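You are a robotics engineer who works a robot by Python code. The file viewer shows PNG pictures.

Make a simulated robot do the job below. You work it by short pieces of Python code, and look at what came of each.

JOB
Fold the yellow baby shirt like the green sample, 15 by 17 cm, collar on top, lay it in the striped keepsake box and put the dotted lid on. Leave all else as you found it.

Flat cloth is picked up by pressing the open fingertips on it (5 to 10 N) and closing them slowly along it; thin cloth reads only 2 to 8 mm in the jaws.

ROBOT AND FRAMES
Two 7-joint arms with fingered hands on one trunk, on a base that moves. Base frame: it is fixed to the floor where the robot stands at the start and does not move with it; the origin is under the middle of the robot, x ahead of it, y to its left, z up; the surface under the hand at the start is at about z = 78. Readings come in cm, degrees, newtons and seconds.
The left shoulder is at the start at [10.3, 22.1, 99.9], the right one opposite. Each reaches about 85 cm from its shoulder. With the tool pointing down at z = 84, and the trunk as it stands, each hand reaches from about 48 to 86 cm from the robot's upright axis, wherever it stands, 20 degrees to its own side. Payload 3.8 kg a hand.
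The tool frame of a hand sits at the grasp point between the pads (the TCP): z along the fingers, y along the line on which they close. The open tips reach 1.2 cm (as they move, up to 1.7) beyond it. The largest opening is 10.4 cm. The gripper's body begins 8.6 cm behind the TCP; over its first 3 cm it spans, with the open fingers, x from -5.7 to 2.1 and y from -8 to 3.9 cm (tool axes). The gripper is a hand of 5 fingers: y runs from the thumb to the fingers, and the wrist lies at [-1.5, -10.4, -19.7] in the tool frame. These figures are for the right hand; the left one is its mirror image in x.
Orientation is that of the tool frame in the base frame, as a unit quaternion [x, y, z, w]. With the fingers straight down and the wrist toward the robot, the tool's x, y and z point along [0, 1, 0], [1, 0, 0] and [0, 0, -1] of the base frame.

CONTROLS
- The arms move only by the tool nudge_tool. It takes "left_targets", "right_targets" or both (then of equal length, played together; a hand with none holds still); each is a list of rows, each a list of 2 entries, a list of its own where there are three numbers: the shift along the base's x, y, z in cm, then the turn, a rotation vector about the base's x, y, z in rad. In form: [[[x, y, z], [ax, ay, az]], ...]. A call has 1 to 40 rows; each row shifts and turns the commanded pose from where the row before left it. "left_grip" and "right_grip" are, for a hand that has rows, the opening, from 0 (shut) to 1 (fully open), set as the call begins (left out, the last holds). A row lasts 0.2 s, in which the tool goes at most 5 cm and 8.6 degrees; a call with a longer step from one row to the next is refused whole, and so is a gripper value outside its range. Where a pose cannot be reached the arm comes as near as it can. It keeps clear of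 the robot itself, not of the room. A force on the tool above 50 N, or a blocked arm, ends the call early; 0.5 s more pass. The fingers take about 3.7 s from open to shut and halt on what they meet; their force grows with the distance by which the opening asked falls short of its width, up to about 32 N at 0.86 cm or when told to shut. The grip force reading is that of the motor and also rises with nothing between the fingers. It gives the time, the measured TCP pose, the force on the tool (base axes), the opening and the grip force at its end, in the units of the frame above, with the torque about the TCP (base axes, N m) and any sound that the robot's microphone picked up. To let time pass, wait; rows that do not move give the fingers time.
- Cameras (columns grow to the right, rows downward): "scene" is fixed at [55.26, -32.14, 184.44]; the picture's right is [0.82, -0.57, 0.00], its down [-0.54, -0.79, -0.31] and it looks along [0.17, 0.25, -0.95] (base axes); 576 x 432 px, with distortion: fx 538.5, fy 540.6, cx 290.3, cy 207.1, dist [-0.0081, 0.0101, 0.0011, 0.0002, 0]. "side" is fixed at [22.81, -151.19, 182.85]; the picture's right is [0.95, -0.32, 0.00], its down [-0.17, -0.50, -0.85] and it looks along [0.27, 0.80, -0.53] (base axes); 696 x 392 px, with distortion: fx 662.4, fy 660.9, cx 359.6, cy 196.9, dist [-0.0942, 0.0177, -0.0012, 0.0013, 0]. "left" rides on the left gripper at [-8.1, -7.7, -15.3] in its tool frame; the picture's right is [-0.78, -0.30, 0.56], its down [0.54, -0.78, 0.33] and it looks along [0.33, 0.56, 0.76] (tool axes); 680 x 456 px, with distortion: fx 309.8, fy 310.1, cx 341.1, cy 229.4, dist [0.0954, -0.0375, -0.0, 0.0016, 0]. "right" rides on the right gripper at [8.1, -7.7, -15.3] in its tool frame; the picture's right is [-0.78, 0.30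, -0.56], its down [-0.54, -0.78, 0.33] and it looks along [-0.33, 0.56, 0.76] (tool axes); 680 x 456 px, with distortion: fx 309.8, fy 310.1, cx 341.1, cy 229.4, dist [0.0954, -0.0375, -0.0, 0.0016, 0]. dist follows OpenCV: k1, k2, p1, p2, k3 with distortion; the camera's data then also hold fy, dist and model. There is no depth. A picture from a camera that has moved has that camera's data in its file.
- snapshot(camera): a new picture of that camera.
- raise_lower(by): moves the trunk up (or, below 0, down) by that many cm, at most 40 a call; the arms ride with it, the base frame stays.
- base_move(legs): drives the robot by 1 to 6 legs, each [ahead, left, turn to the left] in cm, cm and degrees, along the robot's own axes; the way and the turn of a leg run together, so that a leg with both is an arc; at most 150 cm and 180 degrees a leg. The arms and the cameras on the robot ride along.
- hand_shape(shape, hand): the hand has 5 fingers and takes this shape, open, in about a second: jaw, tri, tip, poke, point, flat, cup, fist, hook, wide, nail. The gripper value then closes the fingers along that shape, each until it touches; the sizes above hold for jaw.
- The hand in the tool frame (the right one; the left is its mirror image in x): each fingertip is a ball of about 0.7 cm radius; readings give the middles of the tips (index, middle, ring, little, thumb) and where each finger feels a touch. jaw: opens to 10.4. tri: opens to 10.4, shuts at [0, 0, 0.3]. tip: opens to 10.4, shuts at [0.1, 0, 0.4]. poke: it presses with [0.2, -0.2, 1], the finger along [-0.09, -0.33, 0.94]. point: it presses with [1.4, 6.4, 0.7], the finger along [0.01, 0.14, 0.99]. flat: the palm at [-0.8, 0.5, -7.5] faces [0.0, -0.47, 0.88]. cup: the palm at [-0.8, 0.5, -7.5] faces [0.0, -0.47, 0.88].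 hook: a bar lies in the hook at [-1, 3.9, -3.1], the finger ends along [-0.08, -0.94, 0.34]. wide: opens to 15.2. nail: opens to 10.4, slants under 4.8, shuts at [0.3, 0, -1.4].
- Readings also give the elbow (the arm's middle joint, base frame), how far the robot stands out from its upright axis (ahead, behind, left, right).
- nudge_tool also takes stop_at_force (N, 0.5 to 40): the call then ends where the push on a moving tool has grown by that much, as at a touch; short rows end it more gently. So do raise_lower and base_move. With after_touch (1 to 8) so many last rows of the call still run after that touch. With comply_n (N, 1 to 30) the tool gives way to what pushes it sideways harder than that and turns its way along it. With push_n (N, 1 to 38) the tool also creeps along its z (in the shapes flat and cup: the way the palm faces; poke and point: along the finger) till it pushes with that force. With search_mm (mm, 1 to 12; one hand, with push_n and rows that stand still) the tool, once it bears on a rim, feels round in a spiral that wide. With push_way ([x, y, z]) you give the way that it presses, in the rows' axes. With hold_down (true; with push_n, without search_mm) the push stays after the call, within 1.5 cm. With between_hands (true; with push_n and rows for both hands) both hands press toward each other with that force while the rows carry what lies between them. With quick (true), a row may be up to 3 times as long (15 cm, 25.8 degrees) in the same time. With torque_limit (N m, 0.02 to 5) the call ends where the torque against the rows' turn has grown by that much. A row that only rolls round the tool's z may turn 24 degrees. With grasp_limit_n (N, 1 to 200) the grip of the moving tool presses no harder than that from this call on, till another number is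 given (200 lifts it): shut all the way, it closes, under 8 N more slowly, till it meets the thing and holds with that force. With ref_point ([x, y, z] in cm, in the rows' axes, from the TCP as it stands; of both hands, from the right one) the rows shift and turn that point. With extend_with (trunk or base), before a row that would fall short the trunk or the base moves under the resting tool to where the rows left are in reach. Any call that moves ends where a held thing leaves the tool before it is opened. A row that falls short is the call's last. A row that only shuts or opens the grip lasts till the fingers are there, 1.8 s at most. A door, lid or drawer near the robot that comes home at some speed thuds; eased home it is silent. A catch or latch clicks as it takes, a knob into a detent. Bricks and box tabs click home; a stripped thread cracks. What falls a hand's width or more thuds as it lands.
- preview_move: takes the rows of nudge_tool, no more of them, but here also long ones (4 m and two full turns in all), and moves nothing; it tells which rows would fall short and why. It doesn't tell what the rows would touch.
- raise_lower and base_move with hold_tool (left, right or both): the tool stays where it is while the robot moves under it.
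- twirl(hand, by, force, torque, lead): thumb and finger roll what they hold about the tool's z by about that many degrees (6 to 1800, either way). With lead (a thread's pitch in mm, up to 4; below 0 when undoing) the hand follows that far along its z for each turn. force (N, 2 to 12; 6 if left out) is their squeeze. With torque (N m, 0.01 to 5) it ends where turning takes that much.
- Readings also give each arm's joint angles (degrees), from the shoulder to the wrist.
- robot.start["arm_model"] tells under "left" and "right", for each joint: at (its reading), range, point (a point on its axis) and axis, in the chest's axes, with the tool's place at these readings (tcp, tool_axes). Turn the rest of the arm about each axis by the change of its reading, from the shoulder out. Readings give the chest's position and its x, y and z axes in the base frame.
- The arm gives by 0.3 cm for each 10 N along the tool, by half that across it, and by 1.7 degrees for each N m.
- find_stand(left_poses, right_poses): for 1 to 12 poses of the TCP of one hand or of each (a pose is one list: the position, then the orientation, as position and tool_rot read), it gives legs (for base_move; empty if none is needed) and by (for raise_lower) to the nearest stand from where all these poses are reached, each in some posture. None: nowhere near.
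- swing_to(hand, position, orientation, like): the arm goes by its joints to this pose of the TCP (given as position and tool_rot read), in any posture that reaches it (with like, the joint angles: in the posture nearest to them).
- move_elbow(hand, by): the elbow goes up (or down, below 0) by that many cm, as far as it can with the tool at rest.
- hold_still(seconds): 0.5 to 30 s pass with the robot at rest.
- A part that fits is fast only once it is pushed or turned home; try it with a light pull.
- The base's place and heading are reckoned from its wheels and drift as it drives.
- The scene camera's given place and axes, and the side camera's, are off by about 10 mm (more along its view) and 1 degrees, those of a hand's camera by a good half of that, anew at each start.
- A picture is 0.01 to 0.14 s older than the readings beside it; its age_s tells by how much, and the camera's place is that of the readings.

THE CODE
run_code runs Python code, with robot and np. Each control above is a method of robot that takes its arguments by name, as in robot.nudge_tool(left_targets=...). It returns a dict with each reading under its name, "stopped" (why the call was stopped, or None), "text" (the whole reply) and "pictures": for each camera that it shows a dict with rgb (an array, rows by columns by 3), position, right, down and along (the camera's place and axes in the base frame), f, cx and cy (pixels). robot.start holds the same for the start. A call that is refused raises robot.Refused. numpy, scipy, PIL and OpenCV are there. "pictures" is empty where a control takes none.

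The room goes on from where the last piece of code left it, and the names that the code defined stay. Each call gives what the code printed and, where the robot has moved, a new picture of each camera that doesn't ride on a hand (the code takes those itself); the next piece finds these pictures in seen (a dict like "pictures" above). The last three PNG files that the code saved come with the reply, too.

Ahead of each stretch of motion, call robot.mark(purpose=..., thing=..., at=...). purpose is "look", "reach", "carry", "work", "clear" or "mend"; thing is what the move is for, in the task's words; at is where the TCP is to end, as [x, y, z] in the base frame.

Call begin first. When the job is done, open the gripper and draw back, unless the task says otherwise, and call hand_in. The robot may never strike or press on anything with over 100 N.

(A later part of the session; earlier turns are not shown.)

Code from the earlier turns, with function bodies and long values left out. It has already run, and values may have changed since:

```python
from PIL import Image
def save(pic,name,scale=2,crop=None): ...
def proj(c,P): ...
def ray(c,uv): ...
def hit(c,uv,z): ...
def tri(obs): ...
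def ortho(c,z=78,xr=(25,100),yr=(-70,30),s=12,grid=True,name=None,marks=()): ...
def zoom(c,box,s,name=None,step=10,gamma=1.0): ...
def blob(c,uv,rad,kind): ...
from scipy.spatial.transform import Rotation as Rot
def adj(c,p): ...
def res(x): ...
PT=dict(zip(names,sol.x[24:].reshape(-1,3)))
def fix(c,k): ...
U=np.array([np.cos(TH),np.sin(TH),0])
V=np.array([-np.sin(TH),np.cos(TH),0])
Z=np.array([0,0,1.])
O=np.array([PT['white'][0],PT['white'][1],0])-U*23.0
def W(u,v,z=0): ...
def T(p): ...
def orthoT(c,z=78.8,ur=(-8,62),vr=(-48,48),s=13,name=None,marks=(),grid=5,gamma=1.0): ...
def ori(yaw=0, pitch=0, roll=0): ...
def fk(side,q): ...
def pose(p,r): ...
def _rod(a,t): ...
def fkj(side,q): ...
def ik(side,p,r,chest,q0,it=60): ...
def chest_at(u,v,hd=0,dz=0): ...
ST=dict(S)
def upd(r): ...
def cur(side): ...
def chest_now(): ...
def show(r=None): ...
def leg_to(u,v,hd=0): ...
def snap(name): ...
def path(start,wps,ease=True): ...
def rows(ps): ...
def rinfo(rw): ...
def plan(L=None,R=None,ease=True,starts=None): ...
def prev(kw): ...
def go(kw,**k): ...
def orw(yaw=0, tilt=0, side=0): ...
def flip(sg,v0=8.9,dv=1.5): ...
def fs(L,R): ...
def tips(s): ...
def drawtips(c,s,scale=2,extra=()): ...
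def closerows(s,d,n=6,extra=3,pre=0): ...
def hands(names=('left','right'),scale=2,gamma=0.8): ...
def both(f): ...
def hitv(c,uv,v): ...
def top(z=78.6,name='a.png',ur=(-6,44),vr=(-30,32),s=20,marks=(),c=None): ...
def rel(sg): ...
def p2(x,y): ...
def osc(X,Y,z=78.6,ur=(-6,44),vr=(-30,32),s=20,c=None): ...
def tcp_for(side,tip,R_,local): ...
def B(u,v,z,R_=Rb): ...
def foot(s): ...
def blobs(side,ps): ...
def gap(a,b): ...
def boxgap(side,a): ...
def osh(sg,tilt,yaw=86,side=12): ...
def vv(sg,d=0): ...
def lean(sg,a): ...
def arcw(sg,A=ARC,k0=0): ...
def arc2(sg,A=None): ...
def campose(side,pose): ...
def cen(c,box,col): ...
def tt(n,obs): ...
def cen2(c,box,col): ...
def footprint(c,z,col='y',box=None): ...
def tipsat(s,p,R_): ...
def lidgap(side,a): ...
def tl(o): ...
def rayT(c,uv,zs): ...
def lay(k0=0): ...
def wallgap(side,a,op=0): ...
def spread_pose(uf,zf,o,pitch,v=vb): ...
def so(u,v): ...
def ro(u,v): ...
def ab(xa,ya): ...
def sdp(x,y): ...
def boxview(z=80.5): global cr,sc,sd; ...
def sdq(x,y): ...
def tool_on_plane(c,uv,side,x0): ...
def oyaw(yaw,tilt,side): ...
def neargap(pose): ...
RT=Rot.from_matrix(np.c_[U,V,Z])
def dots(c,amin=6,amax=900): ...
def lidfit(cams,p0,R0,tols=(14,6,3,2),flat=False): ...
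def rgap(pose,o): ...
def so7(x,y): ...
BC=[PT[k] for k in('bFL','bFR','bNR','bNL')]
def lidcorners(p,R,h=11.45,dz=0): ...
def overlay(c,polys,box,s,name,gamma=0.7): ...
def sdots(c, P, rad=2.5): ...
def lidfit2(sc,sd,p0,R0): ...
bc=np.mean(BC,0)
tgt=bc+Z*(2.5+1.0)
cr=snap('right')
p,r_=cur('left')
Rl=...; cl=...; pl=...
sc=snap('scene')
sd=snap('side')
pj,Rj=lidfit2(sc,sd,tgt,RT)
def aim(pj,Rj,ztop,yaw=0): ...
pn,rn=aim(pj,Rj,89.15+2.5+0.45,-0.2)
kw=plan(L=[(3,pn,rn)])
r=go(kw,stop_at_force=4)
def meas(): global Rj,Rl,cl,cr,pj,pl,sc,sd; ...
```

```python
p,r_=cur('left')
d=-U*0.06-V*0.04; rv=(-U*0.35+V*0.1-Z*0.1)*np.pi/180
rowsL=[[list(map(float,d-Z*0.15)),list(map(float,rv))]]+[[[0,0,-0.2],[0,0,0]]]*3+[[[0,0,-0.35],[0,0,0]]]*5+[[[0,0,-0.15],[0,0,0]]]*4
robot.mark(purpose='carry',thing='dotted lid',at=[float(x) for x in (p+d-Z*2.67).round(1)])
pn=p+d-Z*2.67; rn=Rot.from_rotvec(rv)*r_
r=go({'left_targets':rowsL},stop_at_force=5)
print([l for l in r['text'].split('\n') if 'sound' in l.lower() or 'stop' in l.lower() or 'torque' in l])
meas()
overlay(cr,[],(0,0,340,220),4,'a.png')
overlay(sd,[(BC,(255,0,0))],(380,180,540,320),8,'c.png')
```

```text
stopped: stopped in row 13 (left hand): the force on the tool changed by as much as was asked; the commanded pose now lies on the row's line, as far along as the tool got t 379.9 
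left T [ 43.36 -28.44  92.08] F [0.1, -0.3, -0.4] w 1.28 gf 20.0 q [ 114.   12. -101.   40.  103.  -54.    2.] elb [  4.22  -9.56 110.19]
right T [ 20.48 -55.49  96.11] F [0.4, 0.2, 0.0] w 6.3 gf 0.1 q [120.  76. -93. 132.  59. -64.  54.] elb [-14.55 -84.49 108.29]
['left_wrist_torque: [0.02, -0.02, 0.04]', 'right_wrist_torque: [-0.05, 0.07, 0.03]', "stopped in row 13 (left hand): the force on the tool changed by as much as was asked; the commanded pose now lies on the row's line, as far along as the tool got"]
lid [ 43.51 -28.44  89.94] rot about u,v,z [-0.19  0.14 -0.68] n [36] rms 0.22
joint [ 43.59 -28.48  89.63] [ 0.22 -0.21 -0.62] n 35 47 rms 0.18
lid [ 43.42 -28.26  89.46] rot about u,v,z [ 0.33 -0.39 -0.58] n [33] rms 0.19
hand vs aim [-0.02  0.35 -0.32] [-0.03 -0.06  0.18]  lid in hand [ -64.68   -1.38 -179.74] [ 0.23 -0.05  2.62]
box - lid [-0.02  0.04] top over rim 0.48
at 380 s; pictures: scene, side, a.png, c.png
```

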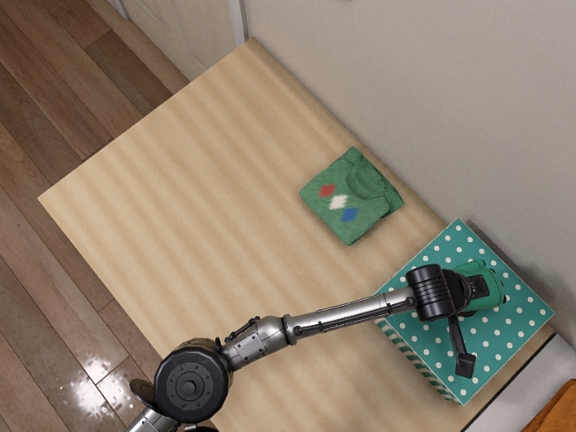

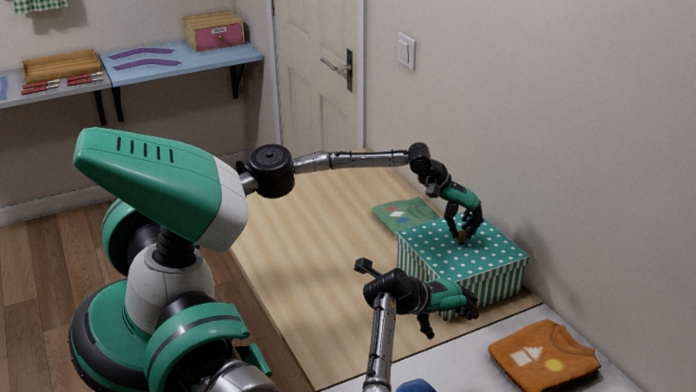

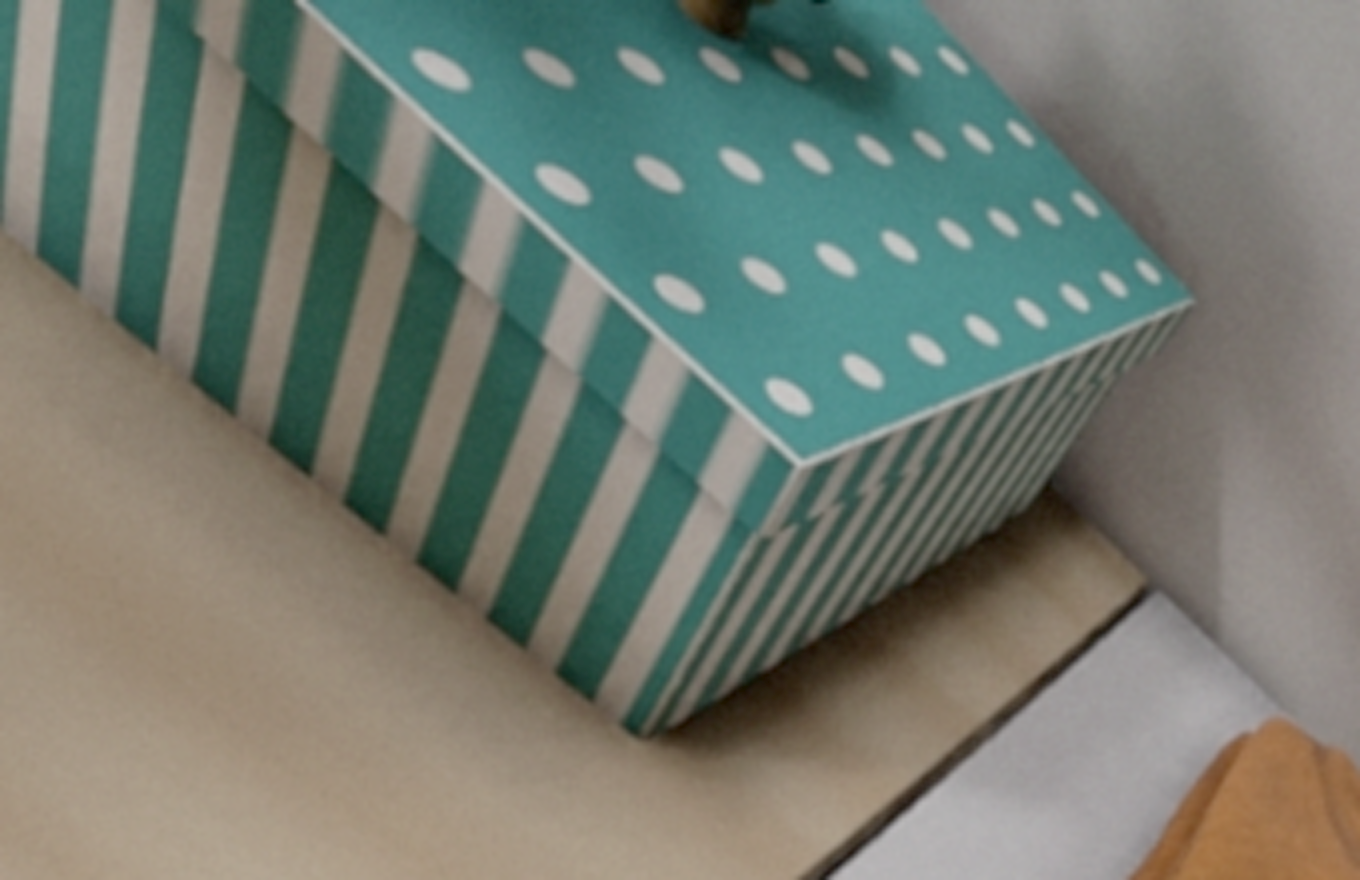

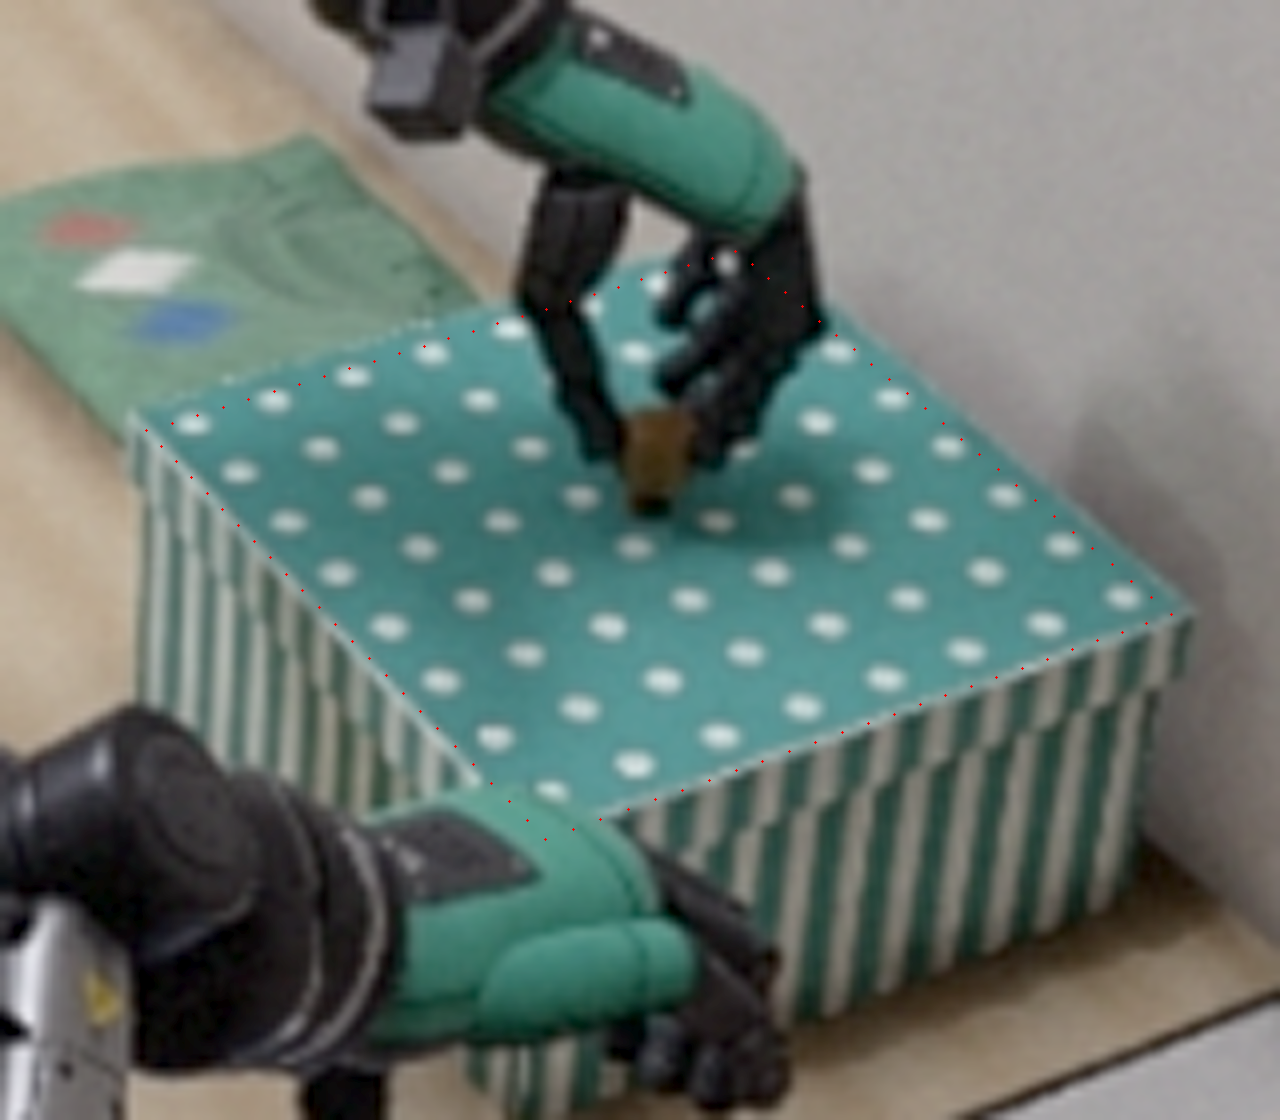

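```python
p,r_=cur('left')
robot.mark(purpose='work',thing='dotted lid',at=[float(x) for x in (p-Z*0.2).round(1)])
r=go({'left_targets':[[[0,0,0],[0,0,0]]]*3},push_n=14,push_way=[0,0,-1])
print(r['text'])
meas()
overlay(cr,[],(0,0,340,220),4,'a.png')
```

```text
stopped: None t 380.7 
left T [ 43.32 -28.5   91.94] F [0.1, 0.2, 10.1] w 1.3 gf 20.3 q [ 114.   12. -101.   40.  102.  -53.    2.] elb [  4.14  -9.44 110.11]
right T [ 20.36 -55.5   96.18] F [0.3, 0.1, 0.0] w 6.3 gf 0.0 q [120.  76. -93. 132.  59. -64.  54.] elb [-14.54 -84.49 108.41]
t: 380.7
left_position: [86.56, -37.56, 91.94]
left_tool_rot: [0.806, 0.592, -0.001, 0.012]
left_wrist_force: [0.1, 0.2, 10.1]
left_mean force: [-0.27, -0.04, 5.67]
left_wrist_torque: [0.06, -0.03, 0.05]
left_grip_width: 1.3
left_finger_force: 20.3
left_shape: jaw
left_fingertips: [[-0.56, 1.35, 0.48], [1.25, 1.45, 0.42], [2.69, 0.86, -0.03], [4.35, 0.9, -1.21], [-0.02, -1.46, 0.32]]
left_touch: [[-0.29, 1.0, 0.39], [0.84, 0.99, 0.38], -, -, [0.07, -1.16, 0.22]]
left_joint angles: [113.6, 11.7, -100.9, 40.5, 102.3, -53.3, 2.2]
left_elbow: [44.99, -24.5, 110.11]
right_position: [67.84, -67.66, 96.18]
right_tool_rot: [0.577, 0.806, 0.092, 0.094]
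right_wrist_force: [0.3, 0.1, 0.0]
right_mean force: [0.17, 0.05, 0.08]
right_wrist_torque: [-0.03, 0.07, 0.04]
right_grip_width: 6.3
right_finger_force: 0.0
right_shape: jaw
right_fingertips: [[0.57, 3.81, 0.39], [-1.13, 3.77, 0.43], [-2.73, 3.83, 0.2], [-4.3, 4.05, -1.17], [-0.02, -3.86, 0.3]]
right_joint angles: [119.5, 75.9, -92.8, 131.9, 59.2, -63.6, 53.5]
right_elbow: [37.61, -101.49, 108.41]
left joints allow a turn about the tool's z of: [20.0, -60.0]
trunk travel left (down, up): [-14.7, 30.9]
robot x, y, heading: [12.59, -54.65, 9.1]
stands out: [82.0, 39.0, 35.0, 56.0]
chest position: [16.42, -54.49, 106.85]
chest axes: [[0.9578, 0.1489, -0.2459], [-0.1536, 0.9881, 0.0001], [0.243, 0.0377, 0.9693]]
lid [ 43.49 -28.52  89.9 ] rot about u,v,z [-0.22  0.21 -0.97] n [36] rms 0.21
joint [ 43.56 -28.56  89.59] [ 0.2  -0.11 -0.93] n 35 45 rms 0.19
lid [ 43.38 -28.35  89.43] rot about u,v,z [ 0.34 -0.35 -1.16] n [33] rms 0.24
hand vs aim [-0.26 -0.17 -0.31] [-0.06 -0.11  0.04]  lid in hand [ -65.25   -1.36 -179.13] [ 0.2  -0.06  2.51]
box - lid [0.01 0.12] top over rim 0.44
at 383 s; pictures: scene, side, a.png
```

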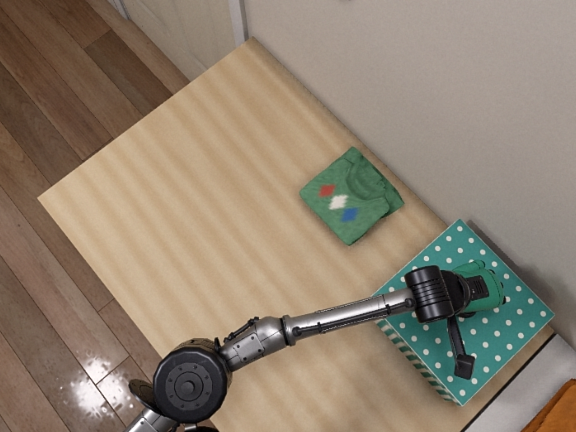

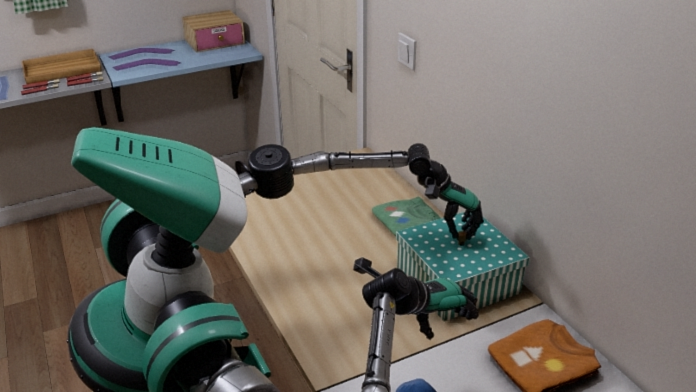

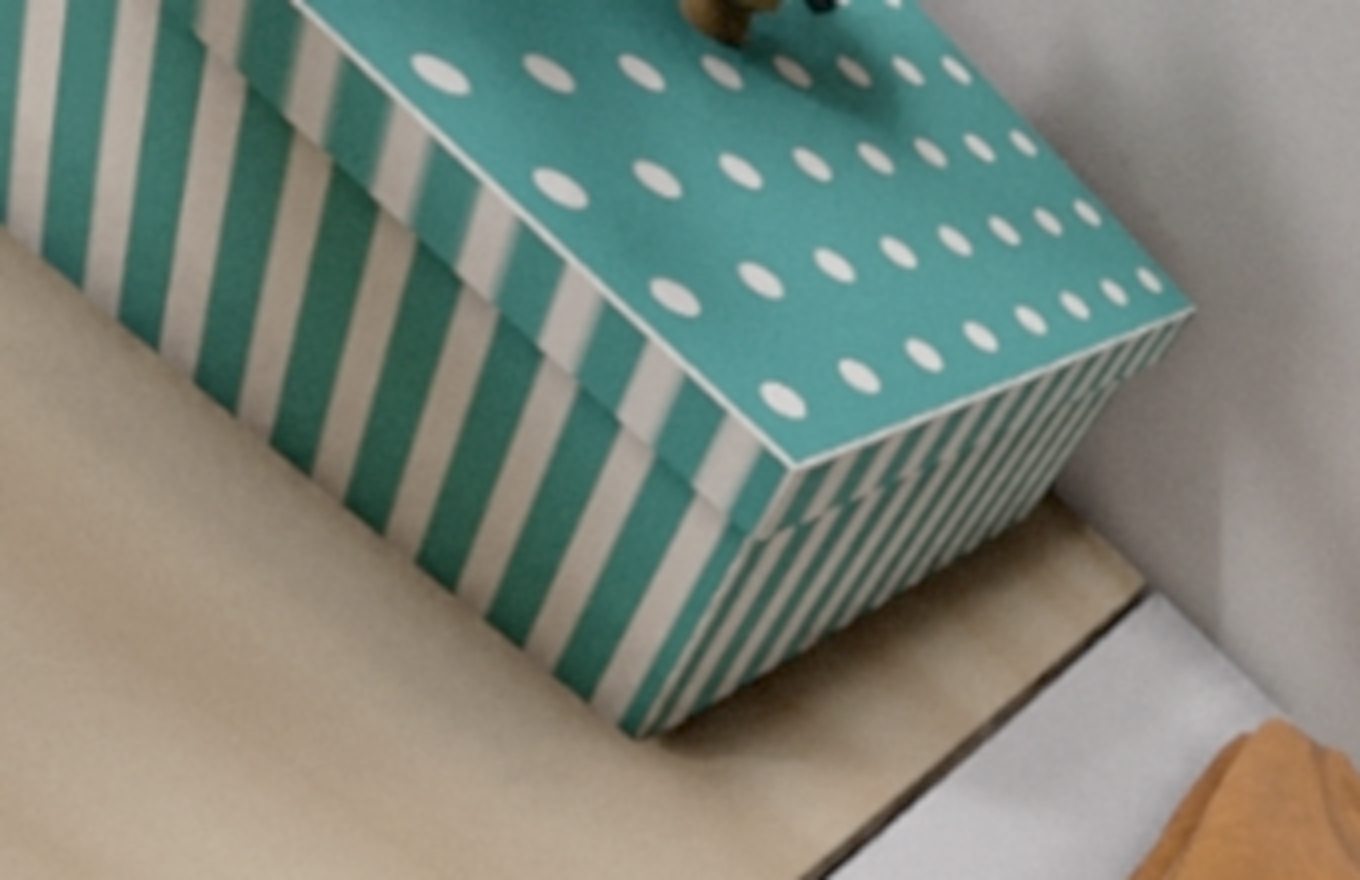

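```python
p,r_=cur('left')
pe=W(24,-16,103); re=orw(-15,8)
robot.mark(purpose='clear',thing='dotted lid',at=[float(x) for x in pe.round(1)])
kw=plan(L=[(4,p+Z*4.5-U*0.3,r_),(13,pe,re)]); pr=prev(kw)
assert 'every row is in reach' in pr['text']
r=go({'left_targets':[[[0,0,0],[0,0,0]]]},left_grip=0.45,grasp_limit_n=200)
if ST['left_grip_width']>3.5:
    r=go(kw)
    print([l for l in r['text'].split('\n') if 'sound' in l.lower()])
    sc=snap('scene'); sd=snap('side'); cl=snap('left'); cr=snap('right')
    pj,Rj=lidfit2(sc,sd,pj,Rj)
    overlay(cr,[],(0,0,340,220),4,'a.png')
    overlay(cl,[],(0,0,680,456),2,'b.png')
    overlay(sd,[(BC,(255,0,0)),([PT['bNLb'],PT['bNRb']],(255,0,0))],(380,180,540,330),8,'c.png')
```

```text
{'left_targets': (13, np.float64(3.85), np.float64(2.2))}
every row is in reach
left fingertips at the last pose, as now bent (base frame): [[67.0, -28.7, 102.0], [67.2, -26.9, 102.0], [66.8, -25.4, 102.4], [66.9, -23.9, 103.7], [64.2, -27.8, 101.7]]
stopped: None t 385.8 
left T [ 43.5  -28.56  92.03] F [0.0, -0.3, 0.1] w 4.58 gf 0.1 q [ 114.   12. -100.   40.  102.  -54.    2.] elb [  4.25  -9.54 110.1 ]
right T [ 20.48 -55.49  96.13] F [0.4, 0.0, 0.0] w 6.3 gf 0.1 q [120.  76. -93. 132.  59. -64.  54.] elb [-14.54 -84.49 108.41]
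stopped: None t 388.9 
left T [ 24.   -15.91 102.21] F [0.2, -0.4, 0.4] w 4.58 gf 0.0 q [ 141.   61. -107.  113.   83.  -63.   41.] elb [-10.91  11.52 115.21]
right T [ 20.46 -55.48  96.13] F [0.2, -0.2, 0.0] w 6.3 gf 0.0 q [120.  76. -93. 132.  59. -64.  54.] elb [-14.63 -84.5  108.41]
[]
lid [ 43.64 -28.54  89.92] rot about u,v,z [-0.24  0.13 -1.5 ] n [62] rms 0.08
joint [ 43.71 -28.57  89.63] [ 0.11 -0.17 -1.46] n 62 56 rms 0.15
at 389 s; pictures: scene, side, a.png, b.png, c.png
```

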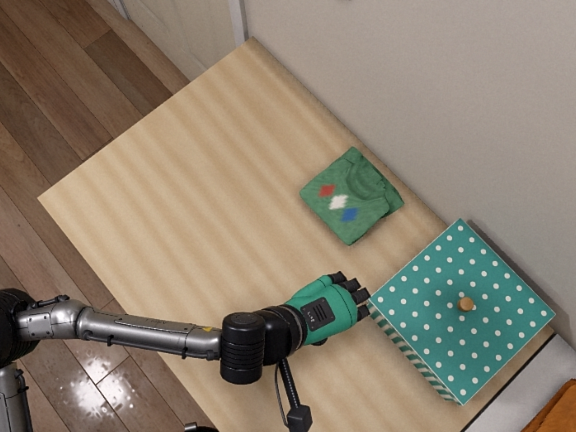

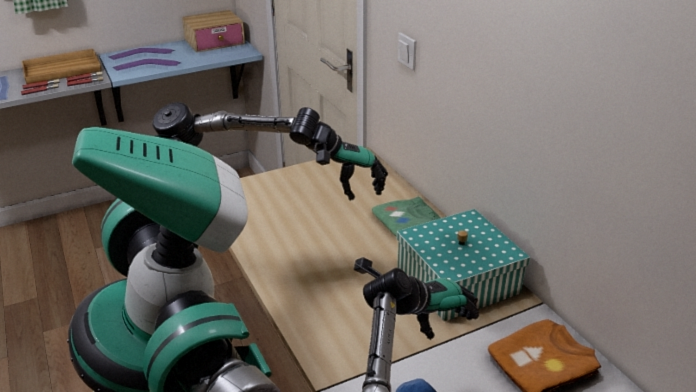

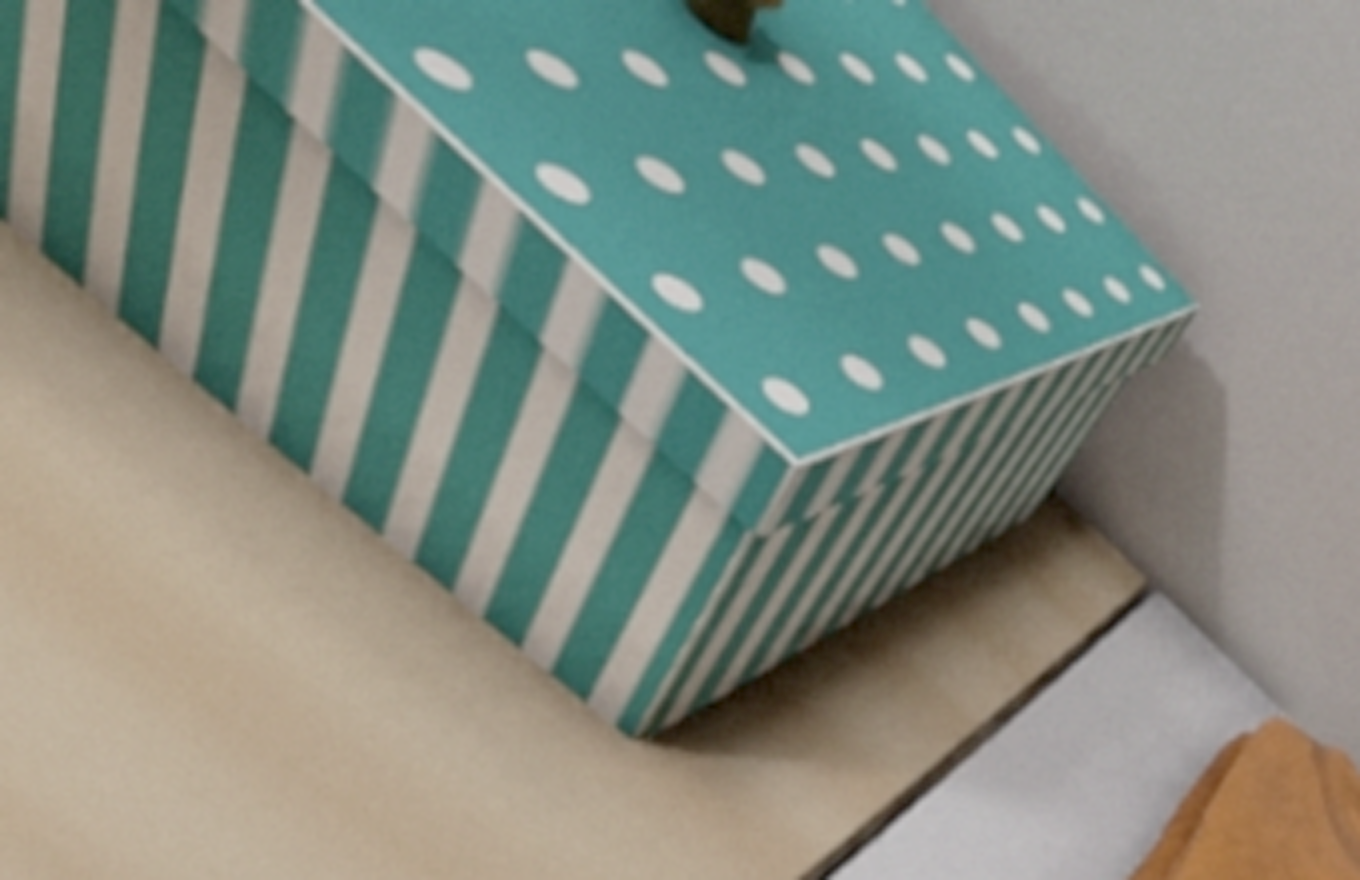

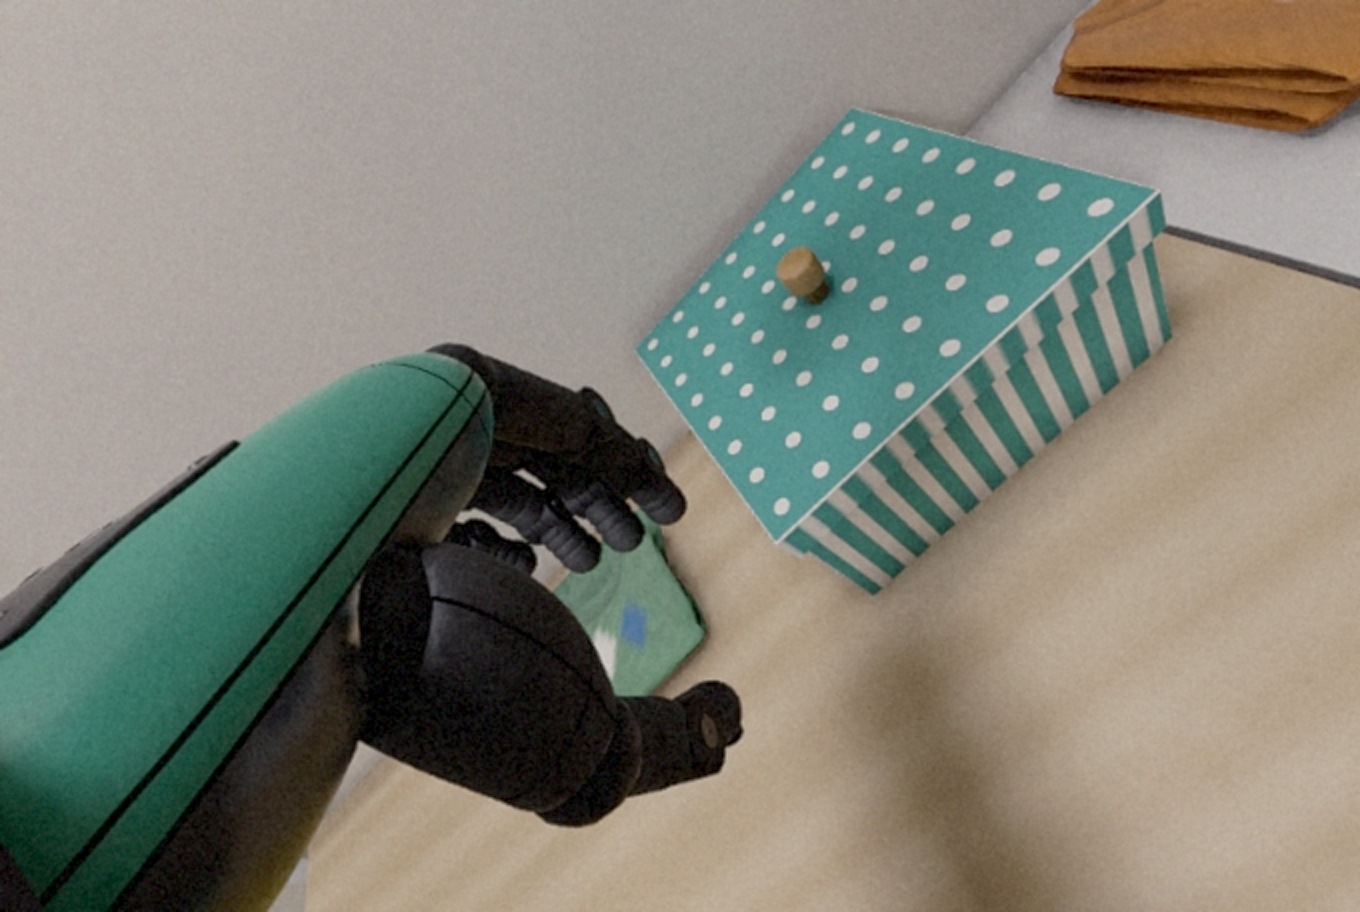

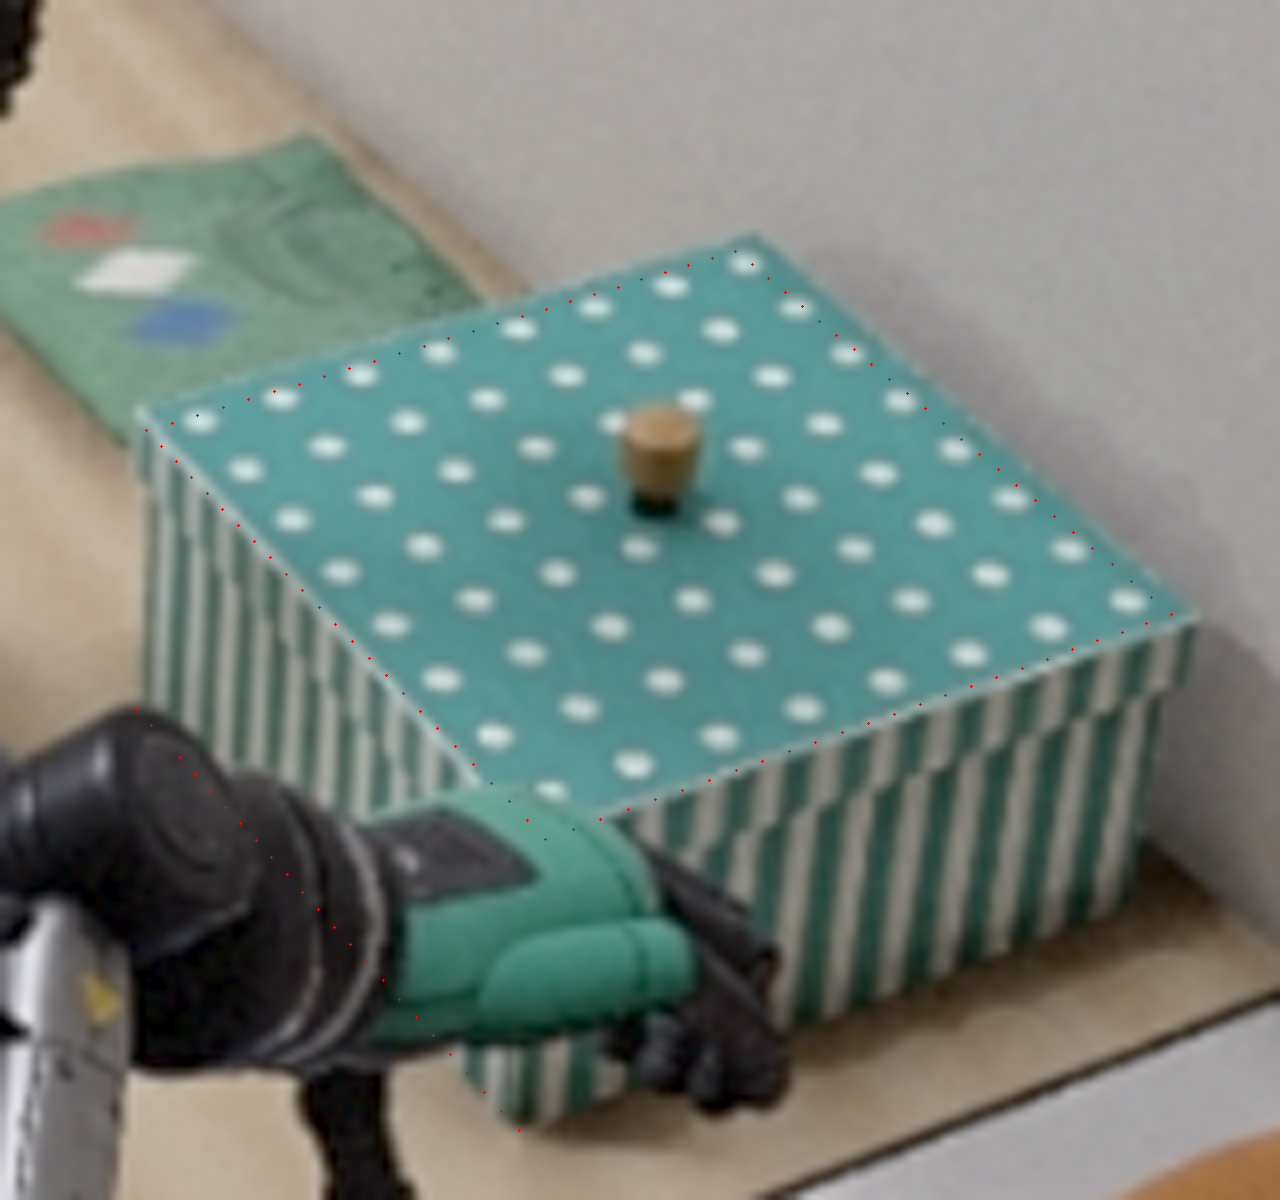

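```python
P0=robot.start['pictures']
Image.fromarray(np.hstack([P0['scene']['rgb'],sc['rgb']])).save('a.png')
Image.fromarray(np.hstack([P0['side']['rgb'],sd['rgb']])).save('b.png')
print('sample then',footprint(fix(P0['scene'],'sc'),80.3,'g',box=(300,150,400,240)))
print('sample now ',footprint(sc,80.3,'g',box=(300,150,400,240)))
```

```text
sample then {'centre': array([46.4,  0.3]), 'size': array([16.3, 16.2]), 'ang': 88.8, 'area': 241.0, 'u': (np.float32(38.5), np.float32(54.5)), 'v': (np.float32(-7.9), np.float32(8.4))}
sample now  {'centre': array([46.4,  0.3]), 'size': array([16.3, 16.3]), 'ang': 88.9, 'area': 241.0, 'u': (np.float32(38.5), np.float32(54.5)), 'v': (np.float32(-7.9), np.float32(8.4))}
at 389 s; pictures: a.png, b.png
```

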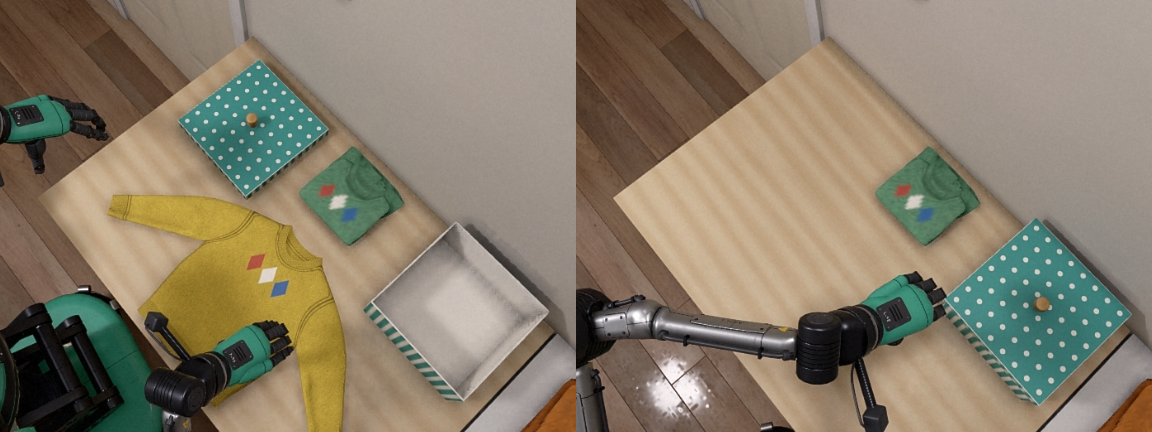

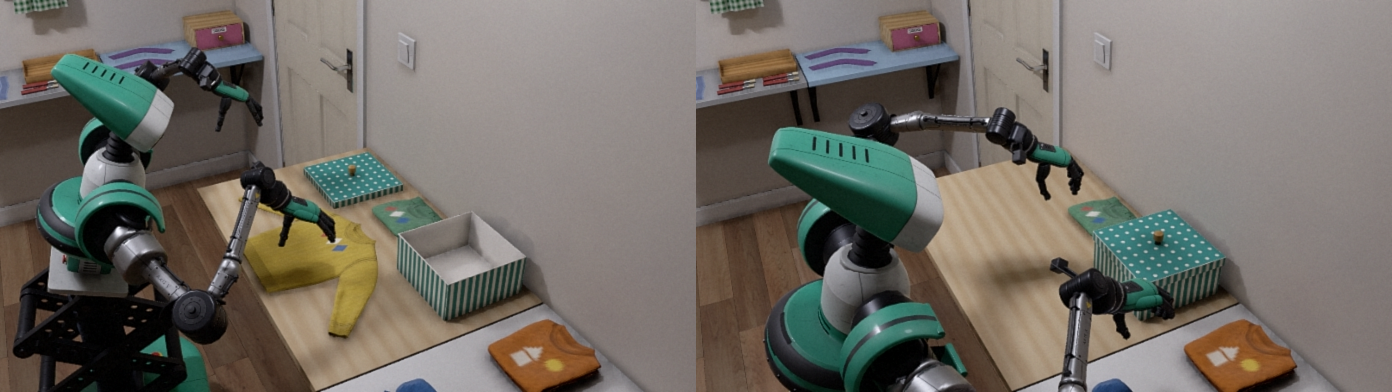

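```python
g=hit(sc,(95,388),0); print(T(g)); q=proj(sd,g); print(q)
x,y=int(q[0]),int(q[1])
im=overlay(sd,[([g+U*10+V*10,g+U*10-V*10,g-U*10-V*10,g-U*10+V*10],(255,0,0))],(max(0,x-90),max(0,y-70),min(696,x+90),min(392,y+70)),5,'a.png')
overlay(sc,[],(30,330,170,432),7,'b.png',gamma=1.0);
```

```text
[-35.8  23.4   0. ]
[148.51 443.48]
at 389 s; pictures: a.png, b.png
```

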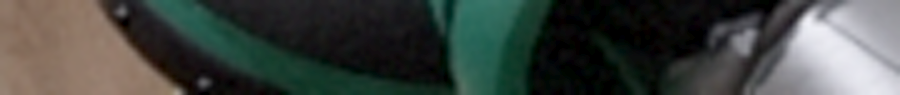

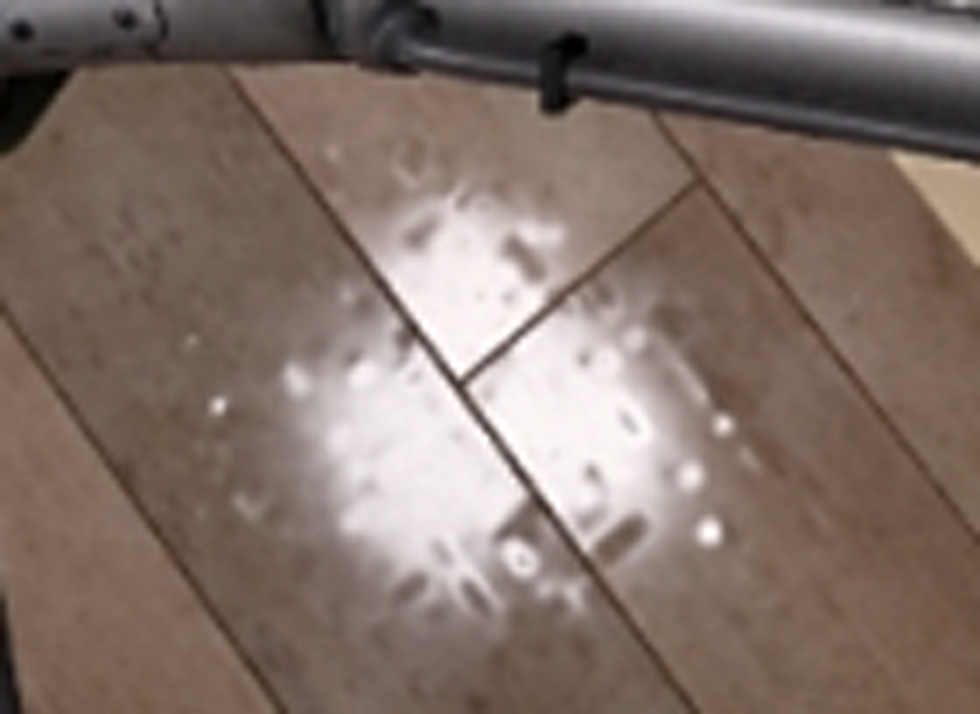

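Request:
hand_in()

```text
Handed in.
```

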